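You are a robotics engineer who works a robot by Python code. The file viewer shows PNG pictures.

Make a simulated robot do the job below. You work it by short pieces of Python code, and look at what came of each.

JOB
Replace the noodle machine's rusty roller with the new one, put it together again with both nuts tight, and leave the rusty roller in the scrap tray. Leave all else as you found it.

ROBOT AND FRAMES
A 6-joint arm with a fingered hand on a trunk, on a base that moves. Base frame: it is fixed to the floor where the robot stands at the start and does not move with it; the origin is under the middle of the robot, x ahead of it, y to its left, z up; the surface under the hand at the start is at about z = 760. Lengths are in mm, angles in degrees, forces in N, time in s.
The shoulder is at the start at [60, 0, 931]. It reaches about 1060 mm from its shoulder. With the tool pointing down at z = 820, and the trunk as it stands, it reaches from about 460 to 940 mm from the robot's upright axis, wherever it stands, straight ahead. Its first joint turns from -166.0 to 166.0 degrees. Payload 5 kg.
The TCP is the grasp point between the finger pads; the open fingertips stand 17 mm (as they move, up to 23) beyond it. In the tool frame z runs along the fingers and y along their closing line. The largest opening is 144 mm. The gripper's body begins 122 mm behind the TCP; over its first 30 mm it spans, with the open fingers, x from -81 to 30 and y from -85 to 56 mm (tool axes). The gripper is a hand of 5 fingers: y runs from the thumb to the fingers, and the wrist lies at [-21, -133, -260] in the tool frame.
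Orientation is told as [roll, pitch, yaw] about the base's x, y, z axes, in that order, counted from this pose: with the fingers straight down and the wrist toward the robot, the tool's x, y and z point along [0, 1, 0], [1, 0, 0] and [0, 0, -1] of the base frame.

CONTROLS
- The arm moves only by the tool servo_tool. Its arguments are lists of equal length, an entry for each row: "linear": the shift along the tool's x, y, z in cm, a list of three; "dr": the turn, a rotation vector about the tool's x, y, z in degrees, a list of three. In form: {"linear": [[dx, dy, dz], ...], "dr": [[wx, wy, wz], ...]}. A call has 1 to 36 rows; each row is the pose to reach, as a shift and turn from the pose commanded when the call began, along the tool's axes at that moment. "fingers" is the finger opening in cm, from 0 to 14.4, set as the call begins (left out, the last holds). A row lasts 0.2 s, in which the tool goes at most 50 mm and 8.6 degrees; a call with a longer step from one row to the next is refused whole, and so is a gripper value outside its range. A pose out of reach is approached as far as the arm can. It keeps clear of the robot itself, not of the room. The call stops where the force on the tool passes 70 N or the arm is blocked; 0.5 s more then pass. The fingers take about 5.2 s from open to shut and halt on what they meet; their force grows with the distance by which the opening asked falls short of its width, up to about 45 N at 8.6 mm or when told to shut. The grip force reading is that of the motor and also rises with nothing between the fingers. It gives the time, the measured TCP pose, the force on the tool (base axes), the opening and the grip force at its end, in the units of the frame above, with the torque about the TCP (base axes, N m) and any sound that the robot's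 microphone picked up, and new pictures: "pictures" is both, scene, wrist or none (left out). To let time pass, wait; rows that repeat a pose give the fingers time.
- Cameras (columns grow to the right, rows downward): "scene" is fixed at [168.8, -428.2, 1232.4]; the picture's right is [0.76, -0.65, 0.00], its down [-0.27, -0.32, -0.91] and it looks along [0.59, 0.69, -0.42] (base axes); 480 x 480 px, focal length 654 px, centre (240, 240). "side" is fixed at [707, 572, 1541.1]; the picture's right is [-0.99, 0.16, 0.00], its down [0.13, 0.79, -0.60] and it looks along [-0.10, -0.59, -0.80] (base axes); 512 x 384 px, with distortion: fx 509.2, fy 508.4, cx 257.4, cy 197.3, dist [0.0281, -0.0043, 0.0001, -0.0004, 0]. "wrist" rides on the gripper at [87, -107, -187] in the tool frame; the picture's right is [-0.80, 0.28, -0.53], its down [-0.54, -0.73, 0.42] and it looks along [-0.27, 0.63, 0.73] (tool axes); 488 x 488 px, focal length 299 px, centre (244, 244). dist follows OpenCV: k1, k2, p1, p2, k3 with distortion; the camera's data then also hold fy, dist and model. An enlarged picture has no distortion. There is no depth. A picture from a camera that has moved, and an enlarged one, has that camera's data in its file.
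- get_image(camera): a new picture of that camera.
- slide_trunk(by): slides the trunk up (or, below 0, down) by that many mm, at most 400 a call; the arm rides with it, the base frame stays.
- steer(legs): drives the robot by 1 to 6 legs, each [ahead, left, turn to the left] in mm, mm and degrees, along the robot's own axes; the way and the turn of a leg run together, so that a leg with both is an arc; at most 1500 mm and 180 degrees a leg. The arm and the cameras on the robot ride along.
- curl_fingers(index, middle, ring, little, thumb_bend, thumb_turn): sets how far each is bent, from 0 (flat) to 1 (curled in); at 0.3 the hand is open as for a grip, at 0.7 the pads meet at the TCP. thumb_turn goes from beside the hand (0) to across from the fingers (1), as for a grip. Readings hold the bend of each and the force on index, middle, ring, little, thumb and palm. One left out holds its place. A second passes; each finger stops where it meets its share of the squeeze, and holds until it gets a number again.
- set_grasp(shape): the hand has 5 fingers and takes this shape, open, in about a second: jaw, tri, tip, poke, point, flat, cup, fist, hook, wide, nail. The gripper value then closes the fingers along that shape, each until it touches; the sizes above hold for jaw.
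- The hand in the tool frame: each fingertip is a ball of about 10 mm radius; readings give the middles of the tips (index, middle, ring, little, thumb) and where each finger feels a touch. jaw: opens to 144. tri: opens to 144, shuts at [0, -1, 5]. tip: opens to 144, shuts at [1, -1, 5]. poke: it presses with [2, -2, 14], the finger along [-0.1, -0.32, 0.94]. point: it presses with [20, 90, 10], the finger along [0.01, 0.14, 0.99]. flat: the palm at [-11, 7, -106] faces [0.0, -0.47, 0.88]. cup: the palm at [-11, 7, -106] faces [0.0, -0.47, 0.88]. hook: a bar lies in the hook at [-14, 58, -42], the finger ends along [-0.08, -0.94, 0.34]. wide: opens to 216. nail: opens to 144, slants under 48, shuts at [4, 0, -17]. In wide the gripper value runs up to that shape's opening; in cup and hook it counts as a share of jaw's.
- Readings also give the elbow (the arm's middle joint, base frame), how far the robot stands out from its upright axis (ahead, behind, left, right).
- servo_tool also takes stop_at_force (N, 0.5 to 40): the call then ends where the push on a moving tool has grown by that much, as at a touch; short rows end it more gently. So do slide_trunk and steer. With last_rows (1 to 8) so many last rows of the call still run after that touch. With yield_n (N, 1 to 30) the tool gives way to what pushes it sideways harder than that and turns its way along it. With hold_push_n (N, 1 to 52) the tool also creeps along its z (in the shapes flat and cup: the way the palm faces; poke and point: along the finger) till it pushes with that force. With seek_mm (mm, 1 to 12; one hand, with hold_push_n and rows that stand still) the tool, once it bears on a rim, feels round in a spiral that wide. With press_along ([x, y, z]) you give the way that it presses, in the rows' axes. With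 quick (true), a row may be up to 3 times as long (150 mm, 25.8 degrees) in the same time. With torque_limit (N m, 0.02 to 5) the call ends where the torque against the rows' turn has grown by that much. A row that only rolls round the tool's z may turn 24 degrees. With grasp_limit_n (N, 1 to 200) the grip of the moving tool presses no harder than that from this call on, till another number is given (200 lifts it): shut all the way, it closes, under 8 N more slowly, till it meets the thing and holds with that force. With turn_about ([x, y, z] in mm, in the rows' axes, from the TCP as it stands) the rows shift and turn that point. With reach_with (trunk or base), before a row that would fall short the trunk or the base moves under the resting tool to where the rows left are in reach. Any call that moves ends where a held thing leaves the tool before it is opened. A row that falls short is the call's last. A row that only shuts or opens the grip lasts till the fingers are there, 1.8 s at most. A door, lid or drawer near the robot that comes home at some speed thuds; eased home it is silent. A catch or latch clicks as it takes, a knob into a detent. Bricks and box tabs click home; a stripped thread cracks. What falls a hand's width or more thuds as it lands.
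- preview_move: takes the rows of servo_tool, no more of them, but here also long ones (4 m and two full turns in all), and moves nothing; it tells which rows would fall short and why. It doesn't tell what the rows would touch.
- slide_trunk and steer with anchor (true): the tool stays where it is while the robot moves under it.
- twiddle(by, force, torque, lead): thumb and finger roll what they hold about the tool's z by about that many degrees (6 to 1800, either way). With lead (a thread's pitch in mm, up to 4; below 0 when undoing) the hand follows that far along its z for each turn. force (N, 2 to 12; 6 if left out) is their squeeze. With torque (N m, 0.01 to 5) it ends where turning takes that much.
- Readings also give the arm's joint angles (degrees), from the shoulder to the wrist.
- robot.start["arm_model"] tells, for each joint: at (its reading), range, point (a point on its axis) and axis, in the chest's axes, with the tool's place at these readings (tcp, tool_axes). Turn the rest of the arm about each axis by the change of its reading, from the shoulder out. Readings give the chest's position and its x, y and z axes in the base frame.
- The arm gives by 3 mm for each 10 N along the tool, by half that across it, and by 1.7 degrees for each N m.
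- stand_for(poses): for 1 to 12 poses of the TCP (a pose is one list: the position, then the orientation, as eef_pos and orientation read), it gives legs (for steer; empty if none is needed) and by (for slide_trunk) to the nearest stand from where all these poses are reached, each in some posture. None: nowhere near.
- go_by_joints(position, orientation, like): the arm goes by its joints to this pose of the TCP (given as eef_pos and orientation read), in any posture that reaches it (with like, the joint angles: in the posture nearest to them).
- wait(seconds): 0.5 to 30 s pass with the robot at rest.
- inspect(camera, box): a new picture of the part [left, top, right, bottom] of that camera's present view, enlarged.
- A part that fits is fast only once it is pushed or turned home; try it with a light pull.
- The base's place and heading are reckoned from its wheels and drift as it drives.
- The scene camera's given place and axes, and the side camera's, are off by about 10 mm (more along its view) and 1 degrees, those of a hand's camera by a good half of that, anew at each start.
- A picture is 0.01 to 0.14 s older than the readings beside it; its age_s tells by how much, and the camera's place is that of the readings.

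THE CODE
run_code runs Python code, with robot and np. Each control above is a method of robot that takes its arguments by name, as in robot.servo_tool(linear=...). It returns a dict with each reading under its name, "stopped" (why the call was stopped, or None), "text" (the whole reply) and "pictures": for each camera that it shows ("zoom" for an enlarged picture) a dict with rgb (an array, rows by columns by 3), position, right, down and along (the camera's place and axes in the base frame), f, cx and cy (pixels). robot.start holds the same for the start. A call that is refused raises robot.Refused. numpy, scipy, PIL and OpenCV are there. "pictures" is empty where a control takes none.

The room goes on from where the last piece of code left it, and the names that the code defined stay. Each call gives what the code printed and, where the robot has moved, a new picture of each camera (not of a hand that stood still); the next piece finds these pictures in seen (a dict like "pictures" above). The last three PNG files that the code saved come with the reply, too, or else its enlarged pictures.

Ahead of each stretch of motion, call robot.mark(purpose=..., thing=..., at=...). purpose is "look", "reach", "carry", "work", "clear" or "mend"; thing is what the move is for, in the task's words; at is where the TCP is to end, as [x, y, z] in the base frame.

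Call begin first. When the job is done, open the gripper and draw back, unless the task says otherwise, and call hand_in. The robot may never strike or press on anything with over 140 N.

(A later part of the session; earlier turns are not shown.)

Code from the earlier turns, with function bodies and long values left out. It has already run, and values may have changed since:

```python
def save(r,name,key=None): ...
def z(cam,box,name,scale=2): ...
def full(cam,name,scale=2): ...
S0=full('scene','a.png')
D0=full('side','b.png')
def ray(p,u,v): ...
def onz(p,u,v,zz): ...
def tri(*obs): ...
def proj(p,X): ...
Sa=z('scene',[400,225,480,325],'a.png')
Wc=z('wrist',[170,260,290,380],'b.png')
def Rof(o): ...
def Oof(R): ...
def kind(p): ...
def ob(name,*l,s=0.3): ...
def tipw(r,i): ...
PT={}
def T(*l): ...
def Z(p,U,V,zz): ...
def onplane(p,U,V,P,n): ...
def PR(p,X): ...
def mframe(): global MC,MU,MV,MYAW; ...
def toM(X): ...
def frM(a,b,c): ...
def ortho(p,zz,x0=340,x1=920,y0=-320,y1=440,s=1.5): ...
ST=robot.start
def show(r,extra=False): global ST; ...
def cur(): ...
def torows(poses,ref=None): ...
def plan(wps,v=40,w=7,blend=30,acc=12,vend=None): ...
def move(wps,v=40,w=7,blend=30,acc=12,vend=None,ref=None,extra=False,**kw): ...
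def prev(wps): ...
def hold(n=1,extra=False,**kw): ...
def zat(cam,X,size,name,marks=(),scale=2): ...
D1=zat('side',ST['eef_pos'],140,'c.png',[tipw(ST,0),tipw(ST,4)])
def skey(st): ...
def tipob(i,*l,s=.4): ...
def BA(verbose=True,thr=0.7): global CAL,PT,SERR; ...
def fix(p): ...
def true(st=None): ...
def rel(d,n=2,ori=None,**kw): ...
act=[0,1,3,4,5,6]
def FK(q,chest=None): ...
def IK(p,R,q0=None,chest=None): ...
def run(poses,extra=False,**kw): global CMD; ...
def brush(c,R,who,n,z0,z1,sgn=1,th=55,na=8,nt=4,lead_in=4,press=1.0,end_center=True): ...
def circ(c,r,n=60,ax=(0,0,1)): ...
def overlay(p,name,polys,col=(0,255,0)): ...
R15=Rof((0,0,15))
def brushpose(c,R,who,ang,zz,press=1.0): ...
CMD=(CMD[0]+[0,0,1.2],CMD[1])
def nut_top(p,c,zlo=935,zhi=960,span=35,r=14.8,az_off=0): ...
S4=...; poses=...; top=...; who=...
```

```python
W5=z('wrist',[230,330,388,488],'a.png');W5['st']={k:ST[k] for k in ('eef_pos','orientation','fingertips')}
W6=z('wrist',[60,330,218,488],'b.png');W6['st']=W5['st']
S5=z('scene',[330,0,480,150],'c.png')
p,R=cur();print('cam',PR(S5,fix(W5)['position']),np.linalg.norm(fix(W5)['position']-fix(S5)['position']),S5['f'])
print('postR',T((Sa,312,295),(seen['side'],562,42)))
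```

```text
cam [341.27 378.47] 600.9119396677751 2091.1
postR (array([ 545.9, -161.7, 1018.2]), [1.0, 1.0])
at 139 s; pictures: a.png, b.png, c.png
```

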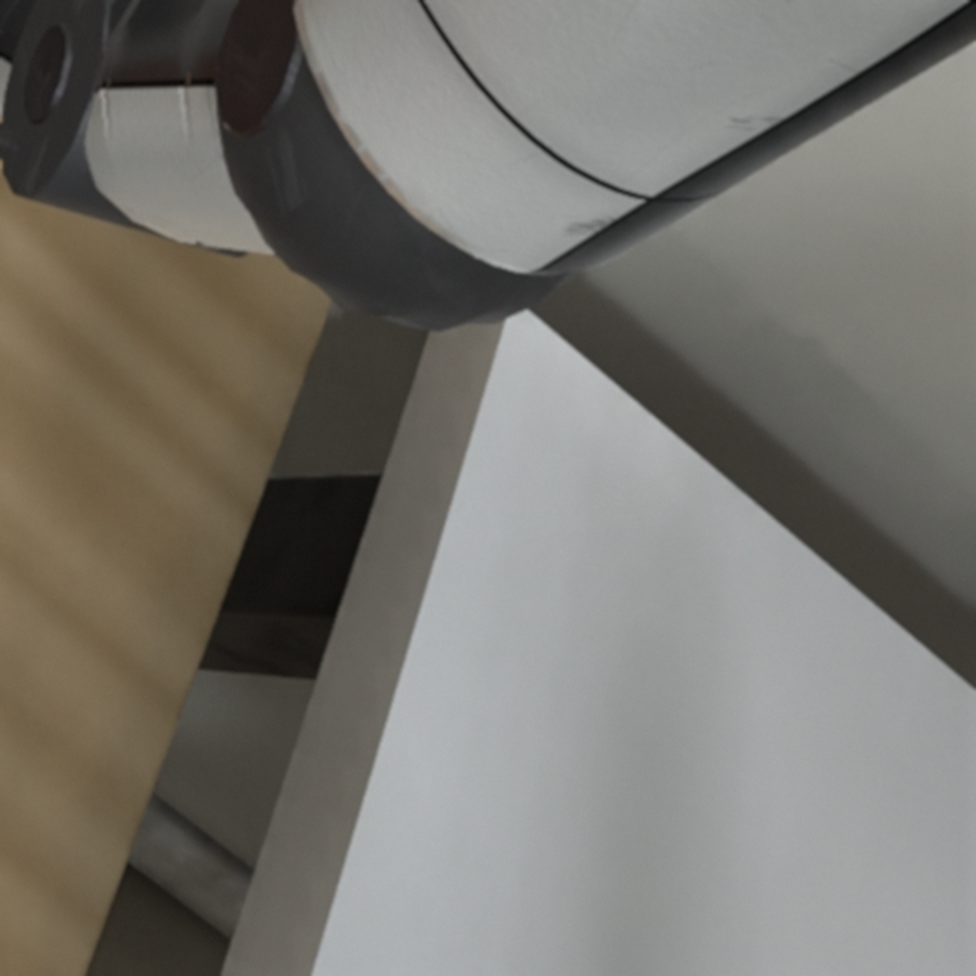

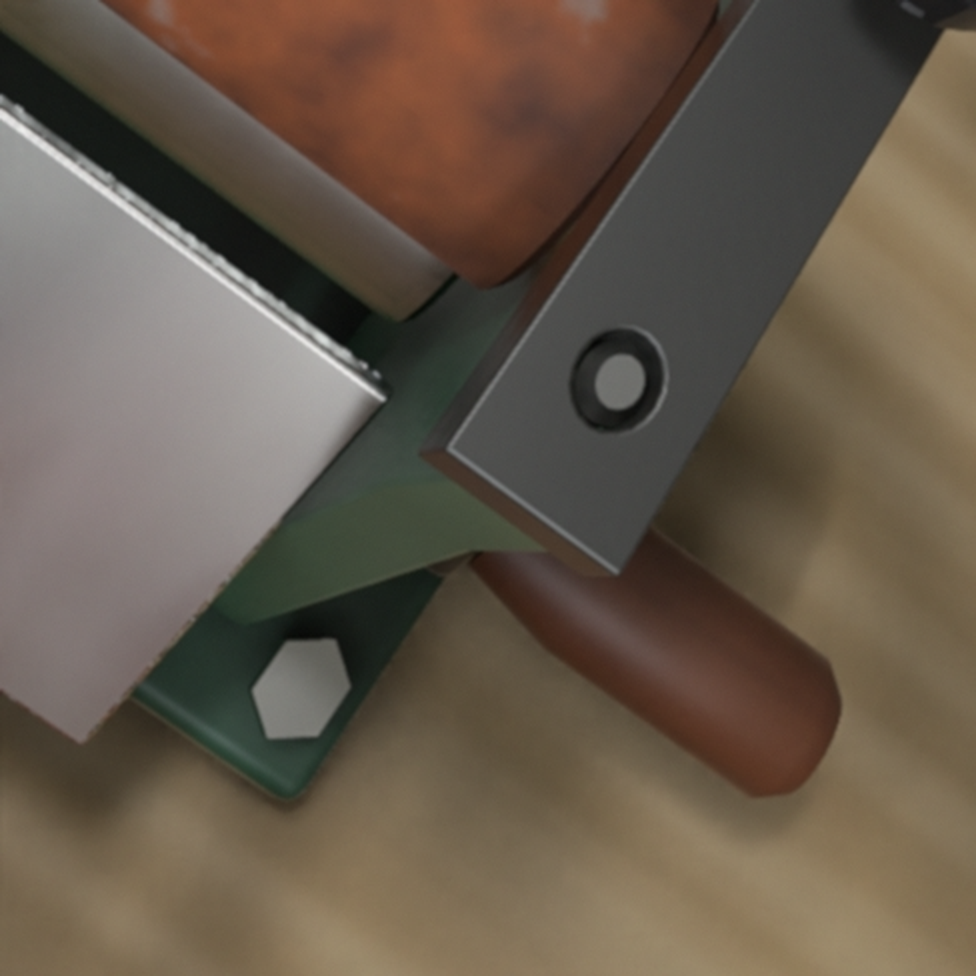

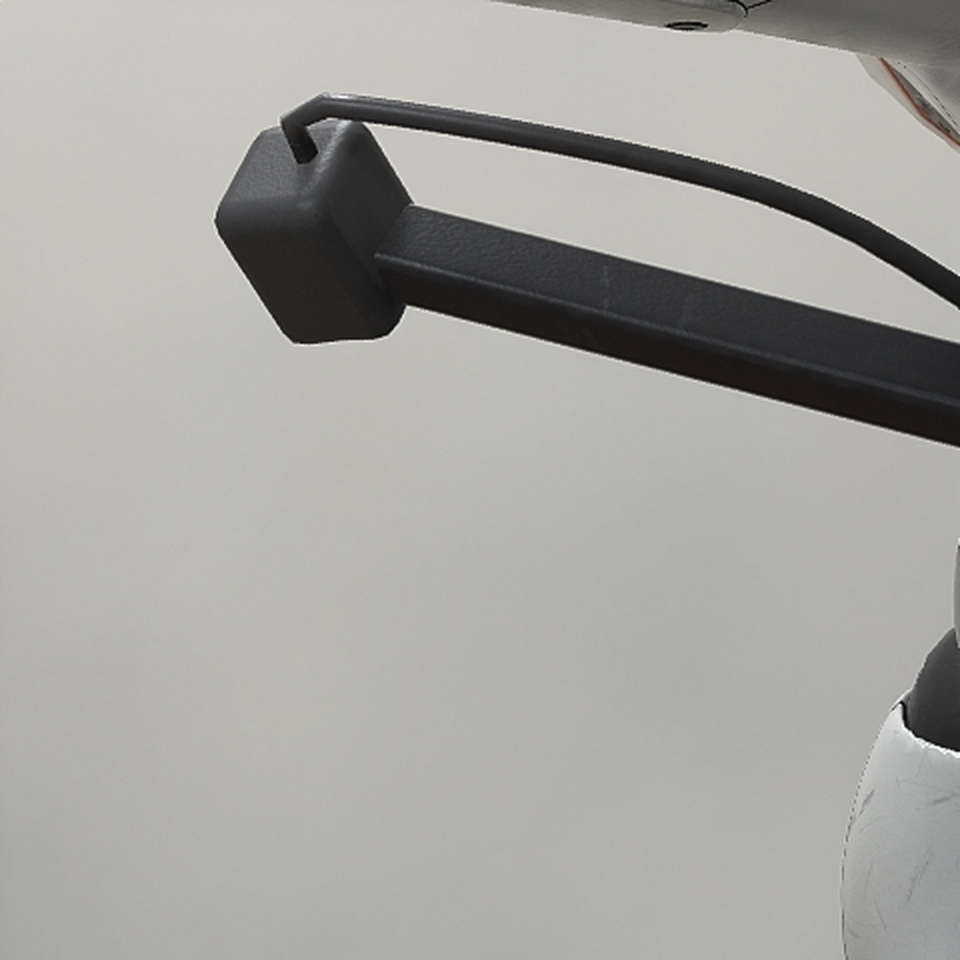

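```python
def lineplane(p,a,b):
    q=fix(p);o,d1=ray(q,a[0]/2,a[1]/2);o,d2=ray(q,b[0]/2,b[1]/2);return o,np.cross(d1,d2)
print('2nd table corner',onplane(D1,196,482,*lineplane(W5,(503,322),(312,975))))
print('table edge',onplane(D1,300,613,*lineplane(W5,(330,302),(85,975))),Z(W5,330,302,760),Z(W5,85,975,760))
print('pot base',Z(D0,330,50,760),Z(D0,250,5,760),Z(D0,418,0,760))
print('crank end',T((W6,810,740),(Wc,755,180)),'bolt',T((W6,301,688),(Wc,406,175)))
def sd_box(P,c,h,R=np.eye(3)):
    q=np.abs((P-c)@R)-h;return np.linalg.norm(np.maximum(q,0),axis=-1)+np.minimum(q.max(-1),0)
def sd_cap(P,a,b,r):
    a=np.array(a,float);b=np.array(b,float);t=np.clip((P-a)@(b-a)/((b-a)@(b-a)),0,1);return np.linalg.norm(P-a-t[:,None]*(b-a),axis=-1)-r
RM=np.array([MU,MV,[0,0,1]]).T
sa=np.array([558,186,762.]);sb=np.array([705.6,204.3,1023.4]);su=(sb-sa)/np.linalg.norm(sb-sa);sv=np.array([-su[1],su[0],0]);sv/=np.linalg.norm(sv);RS=np.array([su,sv,np.cross(su,sv)]).T
print('sign left top',onplane(S0,106,156,sa,RS[:,2]))
OBST={'postL':lambda P:sd_cap(P,(534,-52,760),(534,-52,1013),8),'postR':lambda P:sd_cap(P,(545,-163,760),(545,-163,1013),8),
 'ring':lambda P:sd_cap(P,(540,-108,760),(540,-108,860),45),
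 'wall':lambda P:-((P-np.array([888,-140,0]))@MU)-1,
 'sign':lambda P:sd_box(P,(sa+sb)/2+sv*210,np.array([151,212,3]),RS),
 'cheekR':lambda P:sd_box(P,frM(0,-85,840),np.array([50,11,82]),RM),'cheekL':lambda P:sd_box(P,frM(0,85,840),np.array([50,11,82]),RM),
 'studR':lambda P:sd_cap(P,frM(30,-85,910),frM(30,-85,936),4),'studL':lambda P:sd_cap(P,frM(30,85,910),frM(30,85,936),4),
 'feed':lambda P:sd_box(P,frM(75,0,850),np.array([50,77,20]),RM),
 'crank':lambda P:np.minimum(sd_cap(P,(705,-115,796),(710,-170,796),11),sd_cap(P,(705,-112,796),(734,-110,835),8)),
 'barrel':lambda P:sd_cap(P,(590,20,760),(590,20,845),32),'tee':lambda P:sd_cap(P,(535,100,860),(605,143,860),14),
 'plunger':lambda P:sd_cap(P,(456,16,760),(456,16,800),14),
 'pot':lambda P:sd_cap(P,(745,-700,760),(745,-700,900),140)}
def body(p,R,q=None,open_=40,shape='tip',chest=None):
    h=open_/2+10.5
    caps=[((0,-h,4),(0,-h-14,-25),12,'thumb'),((0,-h-14,-25),(5,-max(h+5,50),-60),14,'thumb'),((5,-max(h+5,50),-60),(8,-55,-115),24,'thenar'),
      ((0,h,5),(2,h+(28 if open_<60 else 16),-35),12,'index'),((2,h+(28 if open_<60 else 16),-35),(12,50,-85),14,'index'),
      ((12,45,-88),(-66,35,-100),17,'knuckles'),((-14,40,-45),(-62,25,-62),14,'curl'),((-12,5,-45),(-55,0,-66),13,'curl'),
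      ((0,20,-110),(-5,-50,-150),32,'palm'),((-50,20,-115),(-40,-50,-150),32,'palm'),((-21,-65,-170),(-21,-133,-260),46,'wrist'),
      ((93,-121,-204),(93,-122,-205),22,'cam'),((93,-121,-204),(0,-65,-175),9,'camarm')]
    if shape!='tip': caps+=[((9,h,5),(-40,h,0),12,'fingers'),((9,h+25,-35),(-62,h+20,-45),14,'fingers'),((-60,h,-17),(-62,h+20,-45),11,'fingers')]
    L=[(p+R@np.array(a),p+R@np.array(b),r,n) for a,b,r,n in caps]
    q,e=IK(p,R,q,chest);J=FK(q,chest)[2]
    L+=[(J[4],J[5],48,'forearm'),(J[1],J[3],55,'upper')]
    P=[];rr=[];nn=[]
    for a,b,r,n in L:
        m=int(np.linalg.norm(b-a)/8)+2;P+=list(np.linspace(a,b,m));rr+=[r]*m;nn+=[n]*m
    return np.array(P),np.array(rr),nn,q,e
def check(poses,open_=40,shape='tip',thr=30,chest=None,held=None):
    q=None;best={};emax=0;j3=999
    for i,(p,R) in enumerate(poses):
        R=Rof(R) if np.ndim(R)==1 else R
        P,rr,nn,q,e=body(np.array(p,float),R,q,open_,shape,chest);emax=max(e,emax);j3=min(j3,q[3])
        for a,b,r in held or []:
            Q=np.linspace(p+R@np.array(a),p+R@np.array(b),25);P=np.vstack([P,Q]);rr=np.concatenate([rr,[r]*25]);nn=nn+['held']*25
        for k,f in OBST.items():
            d=f(P)-rr;j=d.argmin()
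            if d[j]<best.get(k,(thr,))[0]: best[k]=(round(float(d[j])),nn[j],i)
    print('ikerr',round(emax,1),'minJ3',round(j3),'q',q[act].round(0),best)
for P,y,o in [((708,-228,779),45,40),((660,-225,779),45,40),((720,-228,779),35,40),((680,-228,779),35,40),((785,-168,792),30,100),((785,-212,792),30,100)]:
    print(P,y,end=' ');check([(P,(0,0,y))],o,thr=60)
```

```text
2nd table corner [ 868.6  -275.83  799.61]
table edge [ 846.93 -260.59  759.54] [ 859.9  -259.13  760.  ] [ 724.85 -271.31  760.  ]
pot base [ 751.75 -548.53  760.  ] [ 848.07 -657.99  760.  ] [ 632.15 -639.99  760.  ]
crank end (array([ 711.9, -180. ,  791.8]), [0.1, 0.1]) bolt (array([ 674.5, -110.5,  778.2]), [0.2, 0.2])
sign left top [ 652.48  624.8  1021.67]
(708, -228, 779) 45 ikerr 0.0 minJ3 71 q [  31.   42.   71.   20.   74. -114.] {'postR': (56, 'cam', 0), 'crank': (16, 'index', 0)}
(660, -225, 779) 45 ikerr 0.0 minJ3 83 q [  33.   35.   83.   22.   72. -119.] {'postR': (60, 'cam', 0), 'crank': (-1, 'index', 0)}
(720, -228, 779) 35 ikerr 0.0 minJ3 75 q [  30.   40.   75.   24.   65. -104.] {'postR': (32, 'cam', 0), 'crank': (32, 'index', 0)}
(680, -228, 779) 35 ikerr 0.0 minJ3 84 q [  32.   35.   84.   26.   63. -108.] {'postR': (31, 'cam', 0), 'crank': (8, 'index', 0)}
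(785, -168, 792) 30 ikerr 0.0 minJ3 68 q [ 22.  43.  68.  22.  60. -88.] {'postR': (43, 'forearm', 0), 'wall': (22, 'index', 0), 'cheekR': (35, 'palm', 0), 'studR': (48, 'palm', 0), 'feed': (45, 'index', 0), 'crank': (13, 'thumb', 0)}
(785, -212, 792) 30 ikerr 0.0 minJ3 62 q [ 26.  47.  62.  20.  64. -91.] {'postR': (57, 'forearm', 0), 'wall': (25, 'index', 0), 'crank': (53, 'thumb', 0)}
at 139 s; pictures: none, as the robot has not moved
```

```python
OBST['table2']=lambda P:sd_box(P,np.array([868.6,-275.8,400])-MU*190-MV*300,np.array([190,300,400]),RM)
OBST['pot']=lambda P:sd_cap(P,(745,-600,800),(745,-600,950),125)
def go(wps,v=40,w=7,blend=30,acc=12,vend=None,still=0,dry=False,chk=None,**kw):
    global ST
    keep=ST;ST=dict(ST,eef_pos=CMD[0],orientation=Oof(CMD[1]))
    try: poses=plan(wps,v,w,blend,acc,vend)
    finally: ST=keep
    poses+=[poses[-1]]*still
    if chk is not None or dry: print(len(poses),'rows',end=' ');check(poses,**(chk or {}))
    if dry: return poses
    assert len(poses)<=36,len(poses)
    return run(poses,**kw)
def at(c,zz,R,off=(0,-0.5,0)): return np.array([c[0],c[1],zz])-R@np.array(off,float)
robot.mark(purpose='reach',thing='right nut',at=[762,-84,944])
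go([(at(PT['studR'],944.8,R15),R15)],v=12,acc=6,fingers=3.7,extra=True)
run([CMD],fingers=0,grasp_limit_n=10,extra=True)
robot.mark(purpose='carry',thing='right nut',at=[630,-228,779])
go([(CMD[0]+[0,0,20],None)],v=4,acc=2,stop_at_force=5,extra=True)
S4=z('scene',[400,200,480,280],'a.png');D4=zat('side',PT['studR'],86,'b.png');W4=zat('wrist',cur()[0]-[0,0,8],110,'c.png')
```

```text
t 140.7 stop None pos [762.5, -83.0, 945.2] ori [0.1, -0.3, 15.1] F [0.1, 0.6, 0.4] M [0.02, 0.01, 0.05] w 37.0 g 0.1 ff [0.0, 0.0, 0.1, 0.0, 0.0, 0.0]
   joints allow a turn about the tool's z of : [110.0, -50.0]
  tips [[0.0, 29.0, 6.6], [-11.9, -4.9, -67.0], [-34.8, -9.9, -78.9], [-51.6, -12.5, -88.3], [0.5, -28.8, 4.4]] J [13.6, 24.7, 0.0, 75.0, 7.5, 57.1, -54.0] chest [2.4, 0.6, 929.9] [-0.2, -2.5, 0.1]
   meas-cmd [0.4 1.2 0.4]
t 142.2 stop None pos [762.6, -83.5, 944.9] ori [0.1, -0.2, 15.0] F [1.5, 0.8, -0.6] M [0.02, 0.01, 0.0] w 24.9 g 8.3 ff [7.6, 0.0, 0.0, 0.0, 6.1, 0.0]
   mean force : [0.77, 0.03, 0.25]
   touch : [[2.0, 13.2, 4.4], None, None, None, [-1.0, -16.1, 4.2]]
   joints allow a turn about the tool's z of : [110.0, -50.0]
  tips [[1.1, 19.9, 4.4], [-11.8, -4.1, -75.6], [-34.8, -9.7, -85.6], [-50.6, -10.4, -94.8], [0.4, -24.7, 5.3]] J [13.6, 24.7, 0.0, 75.0, 7.5, 57.1, -54.0] chest [2.5, 0.5, 929.9] [-0.2, -2.6, 0.1]
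   meas-cmd [0.5 0.7 0.1]
t 143.4 stop stopped in row 4: the force on the tool changed by as much as was asked; the commanded pose now lies on the row's line, as far along as the tool got pos [762.8, -83.7, 945.2] ori [0.1, -0.3, 15.0] F [1.4, 0.1, 0.7] M [0.02, -0.02, -0.03] w 25.4 g 9.9 ff [9.8, 0.1, 0.0, 0.1, 7.9, 0.0]
   touch : [[2.0, 13.3, 7.0], None, None, None, [-0.3, -14.4, 4.3]]
   joints allow a turn about the tool's z of : [110.0, -50.0]
   stopped in row 4 : the force on the tool changed by as much as was asked; the commanded pose now lies on the row's line, as far along as the tool got
  tips [[1.3, 20.1, 6.1], [-12.2, -3.1, -83.5], [-35.7, -5.7, -93.2], [-52.4, -8.1, -100.4], [-0.2, -24.8, 4.3]] J [13.6, 24.5, 0.0, 75.1, 7.6, 57.1, -54.1] chest [2.6, 0.5, 929.9] [-0.2, -2.6, 0.1]
at 143 s; pictures: scene, wrist, side, a.png, b.png, c.png
```

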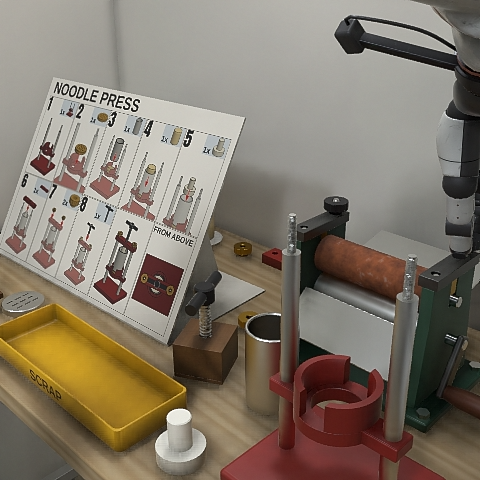

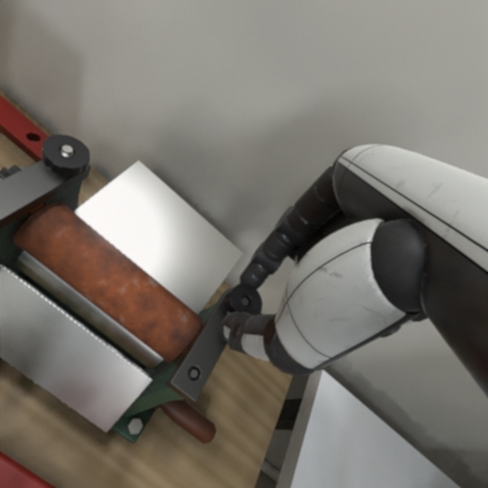

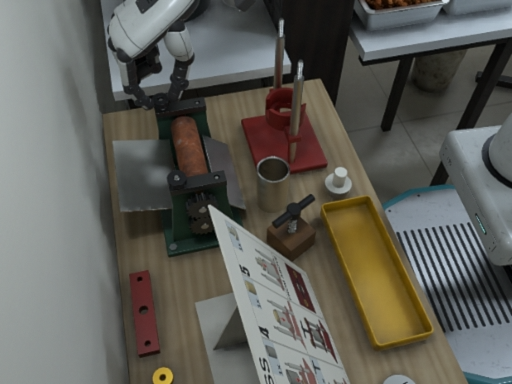

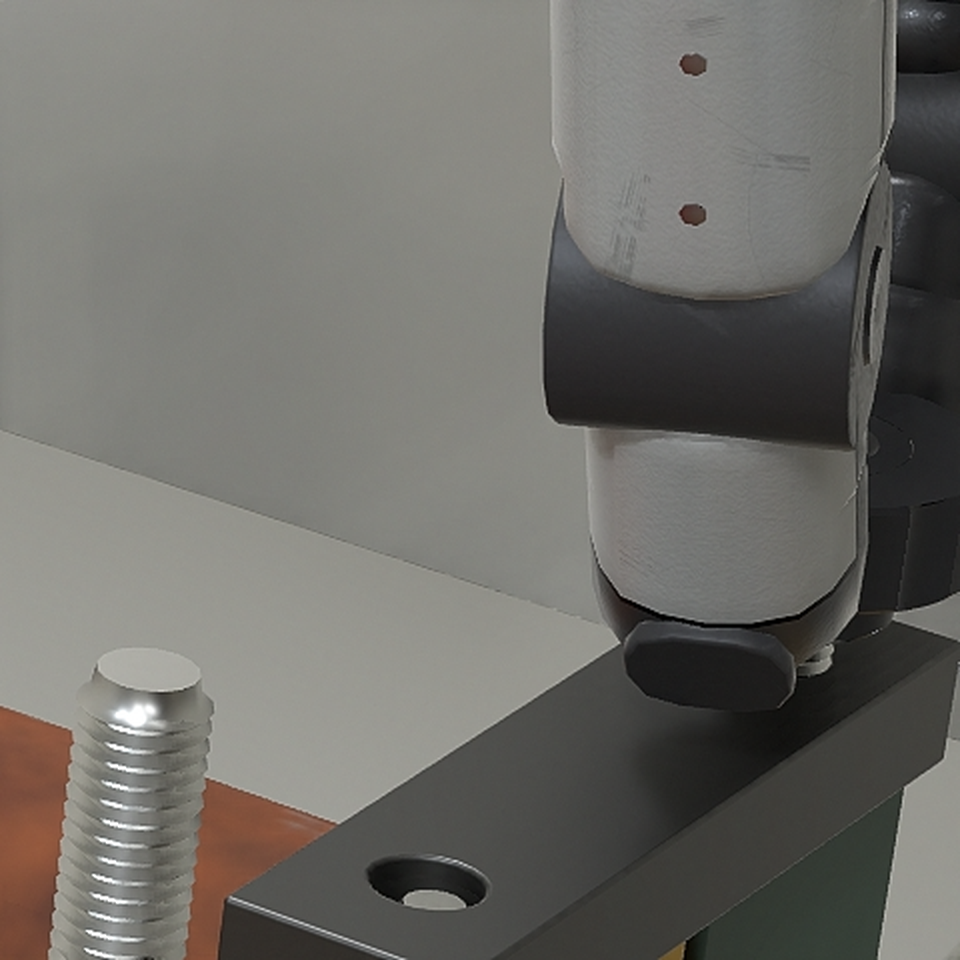

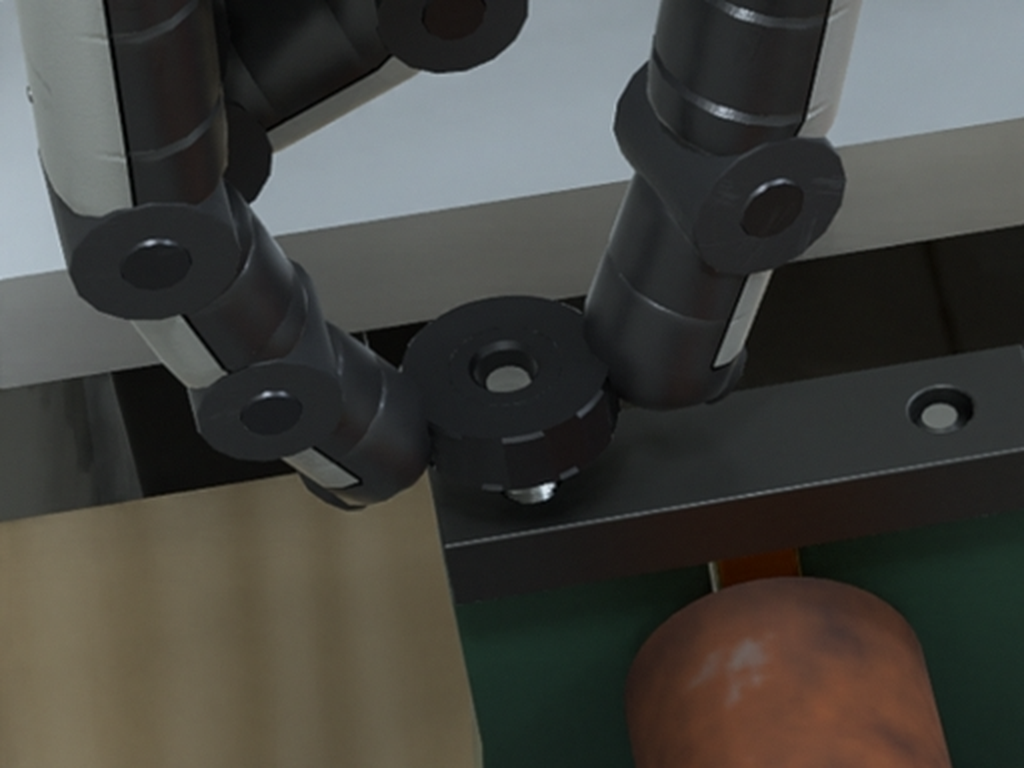

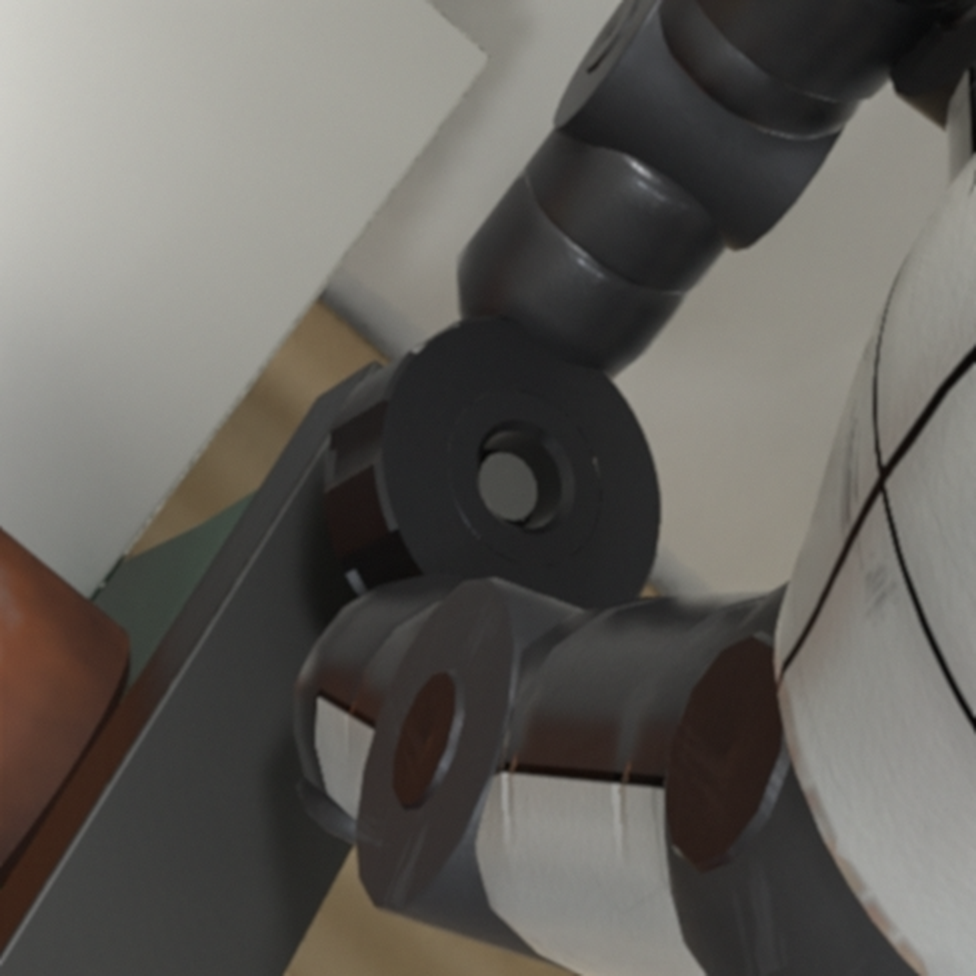

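```python
robot.mark(purpose='work',thing='right nut',at=[762,-84,948])
def turn(c,a0,a1,z0,z1,off,step=12,zlead=1):
    n=int(np.ceil(abs(a1-a0)/step))+1;P=[]
    for i in range(1,n+1):
        e=.5*i/n+.5*(.5-.5*np.cos(np.pi*i/n));R=Rof((0,0,a0+(a1-a0)*e));P.append((at(c,z0+(z1-z0)*min(1,e*zlead),R,off),R))
    return P
OFF=(0.3,-1.7,0)
run(turn(PT['studR'],15,48,945.2,947.7,OFF,step=8,zlead=2),extra=True)
S4=z('scene',[400,200,480,280],'a.png');print(nut_top(S4,PT['studR']));D4=zat('side',PT['studR'],86,'b.png')
```

```text
t 145.0 stop None pos [762.6, -81.5, 946.8] ori [0.2, 0.1, 48.2] F [0.2, 0.2, -0.7] M [0.0, 0.0, -0.02] w 25.2 g 10.1 ff [8.7, 0.0, 0.0, 0.1, 8.7, 0.0]
   touch : [[1.6, 12.9, 5.4], None, None, None, [-1.0, -16.2, 4.3]]
   joints allow a turn about the tool's z of : [150.0, -20.0]
  tips [[0.9, 20.4, 5.0], [-12.2, -3.1, -83.5], [-35.7, -5.7, -93.2], [-52.4, -8.1, -100.4], [-0.2, -24.8, 4.3]] J [17.3, 37.5, 0.0, 54.9, 9.2, 87.5, -97.0] chest [2.6, 0.4, 929.9] [-0.3, -2.6, 0.1]
   meas-cmd [-0.3  1.8 -0.9]
(944.65, 0.9)
at 145 s; pictures: scene, wrist, side, a.png, b.png
```

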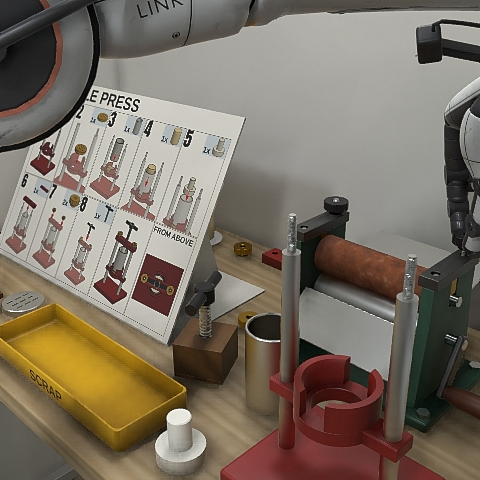

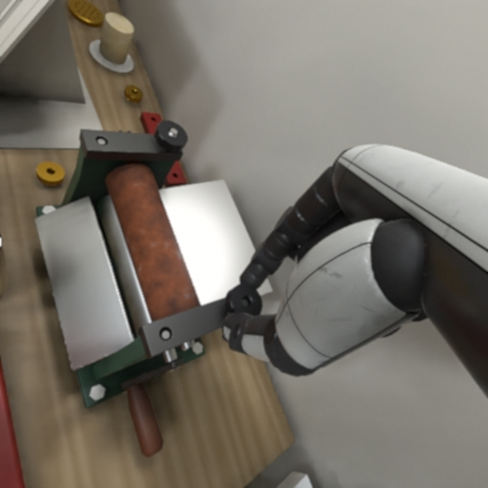

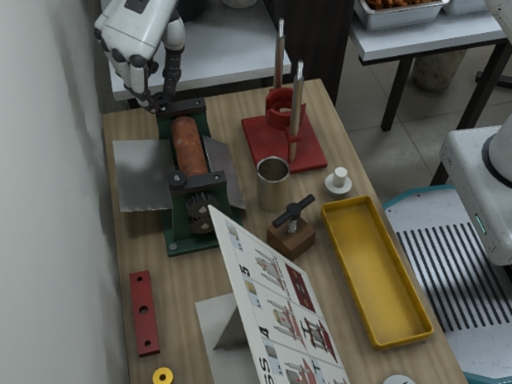

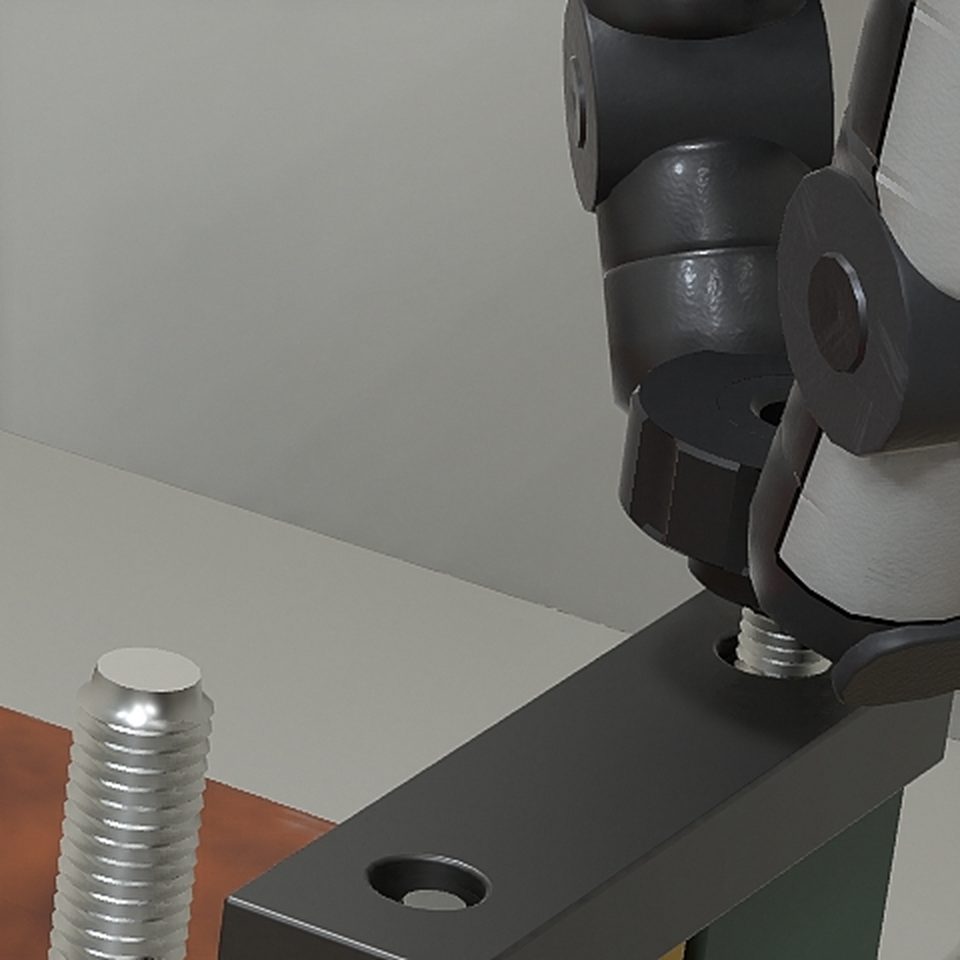

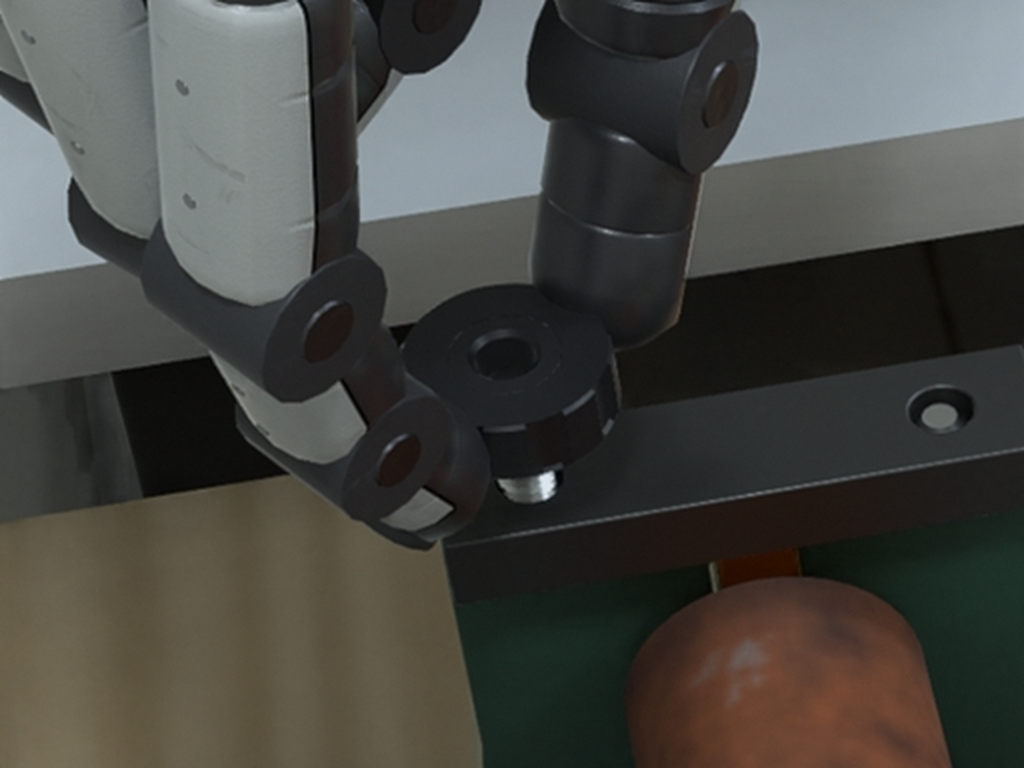

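```python
NUTR=np.array([632,-230.]);NUTL=np.array([700,-232.])
robot.mark(purpose='carry',thing='right nut',at=[632,-230,779])
r=go([(CMD[0]+[0,0,19],None)],v=4.5,acc=2,stop_at_force=6,extra=True)
S4=z('scene',[400,200,480,280],'a.png');W4=zat('wrist',cur()[0]-[0,0,8],110,'c.png')
go([((740,-130,975),(0,0,45)),((655,-235,930),(0,0,40)),((632,-230,860),(0,0,40)),((632,-230,790),(0,0,40))],dry=True,blend=45);
```

```text
t 146.9 stop None pos [762.9, -82.5, 967.0] ori [0.3, 0.0, 48.0] F [0.1, -0.1, 0.6] M [0.0, 0.0, 0.01] w 24.3 g 10.5 ff [8.6, 0.1, 0.1, 0.0, 8.4, 0.1]
   touch : [[1.9, 12.8, 5.6], None, None, None, [-0.5, -15.4, 3.1]]
   joints allow a turn about the tool's z of : [140.0, -20.0]
  tips [[1.1, 20.4, 5.3], [-12.2, -3.1, -83.5], [-35.7, -5.7, -93.2], [-52.4, -8.1, -100.4], [-0.2, -24.8, 4.3]] J [17.3, 38.1, 0.0, 51.3, 7.4, 90.8, -96.3] chest [2.5, 0.4, 929.9] [-0.2, -2.6, 0.1]
   meas-cmd [-0.   0.8  0.3]
12 rows ikerr 0.0 minJ3 53 q [  35.   30.   90.   25.   68. -116.] {'cheekR': (29, 'index', 0), 'studR': (15, 'index', 1), 'crank': (25, 'index', 11), 'table2': (29, 'thumb', 11)}
at 147 s; pictures: scene, wrist, side, a.png, c.png
```

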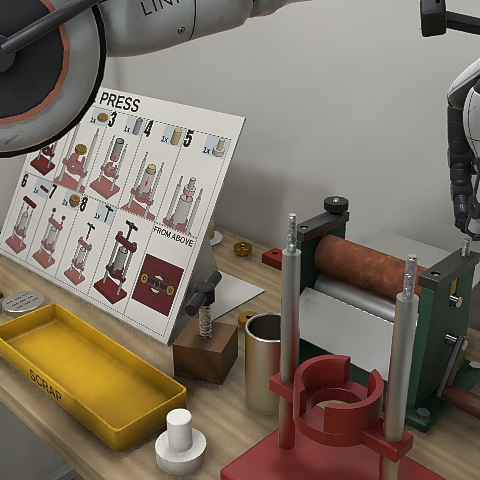

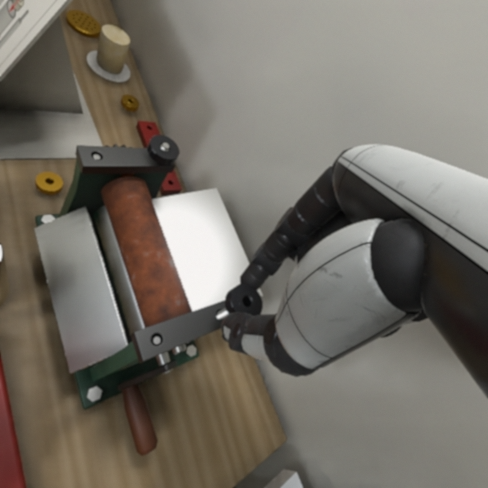

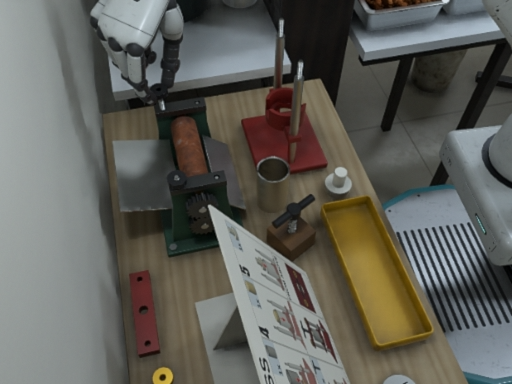

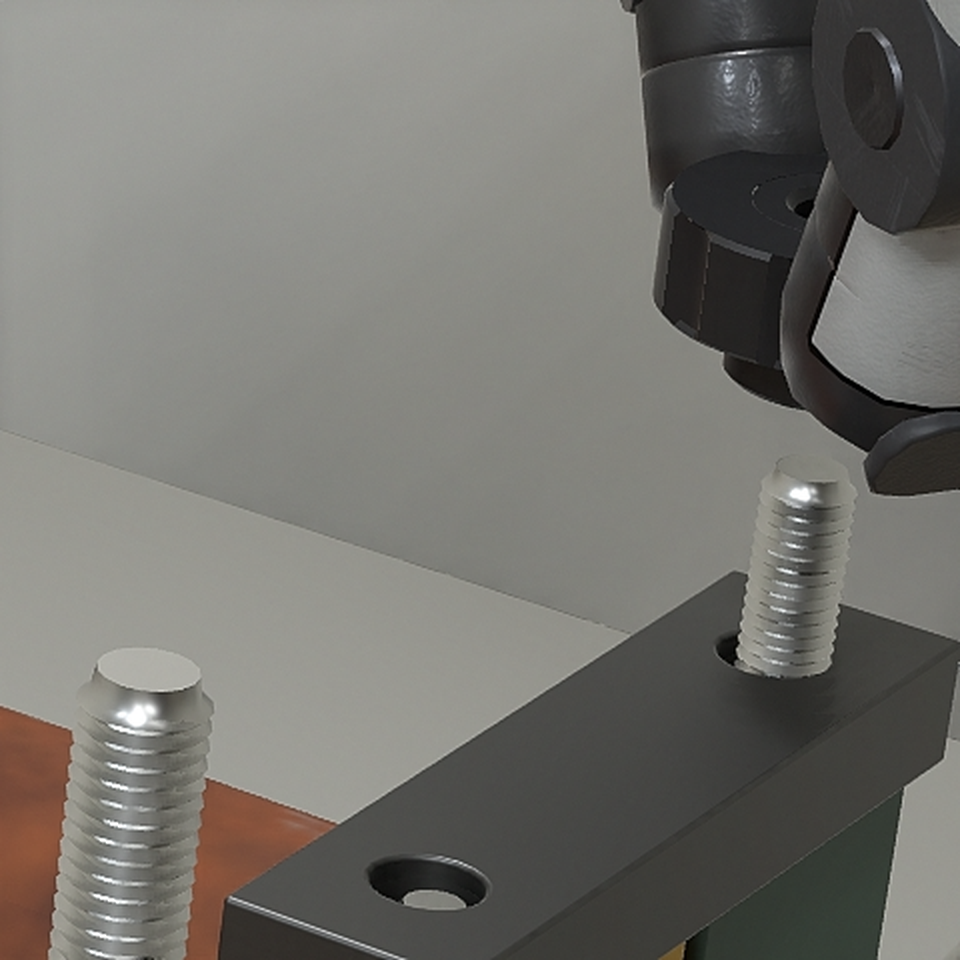

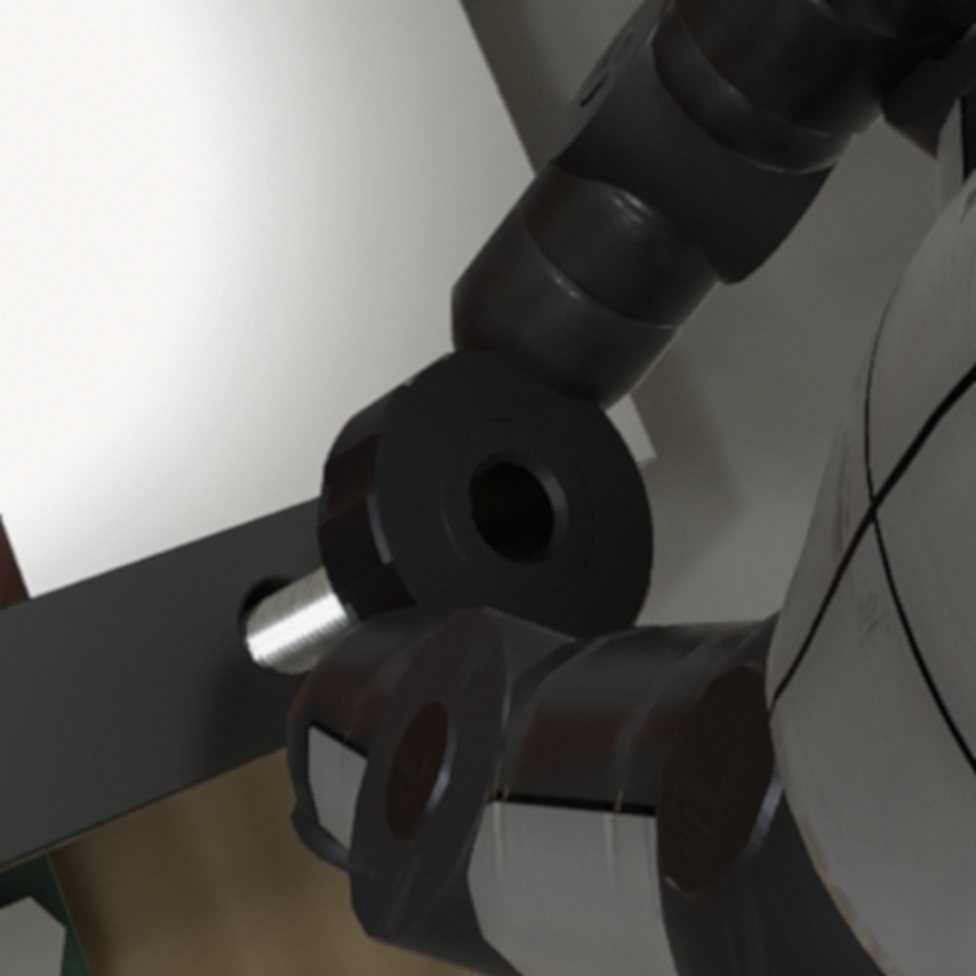

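```python
go([((740,-130,975),(0,0,45)),((655,-235,930),(0,0,40)),((632,-230,860),(0,0,40)),((632,-230,788),(0,0,40))],blend=45,v=35,acc=9,vend=6)
r=go([((632,-230,774),(0,0,40))],v=2.5,stop_at_force=3,extra=True)
D4=zat('side',cur()[0],86,'b.png');W4=zat('wrist',cur()[0]-[0,0,8],110,'c.png')
```

```text
t 150.2 stop None pos [632.1, -229.1, 789.4] ori [0.2, 0.5, 39.8] F [-0.5, -0.3, -1.1] M [-0.02, -0.01, 0.0] w 24.3 g 10.3 ff [8.3, 0.1, 0.1, 0.0, 8.4, 0.0]
   touch : [[2.6, 12.1, 6.1], None, None, None, [-1.0, -14.5, 4.1]]
   joints allow a turn about the tool's z of : [50.0, -50.0]
   meas-cmd [0.1 0.9 1.4]
t 152.1 stop stopped in row 6: the force on the tool changed by as much as was asked; the commanded pose now lies on the row's line, as far along as the tool got pos [629.8, -229.5, 777.6] ori [0.2, 0.5, 39.7] F [-1.0, 0.1, 1.0] M [-0.01, -0.01, -0.01] w 24.2 g 9.9 ff [9.1, 0.0, 0.0, 0.1, 8.9, 0.1]
   touch : [[1.9, 13.8, 5.7], None, None, None, [-1.4, -15.6, 3.7]]
   joints allow a turn about the tool's z of : [50.0, -50.0]
   stopped in row 6 : the force on the tool changed by as much as was asked; the commanded pose now lies on the row's line, as far along as the tool got
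  tips [[1.1, 20.4, 5.3], [-12.1, -4.6, -83.6], [-35.7, -5.7, -93.2], [-52.4, -8.1, -100.4], [-0.2, -24.8, 4.3]] J [34.4, 30.3, 0.0, 90.5, 25.3, 66.5, -116.1] chest [2.1, 0.0, 929.9] [-0.2, -2.6, 0.1]
at 152 s; pictures: scene, wrist, side, b.png, c.png
```

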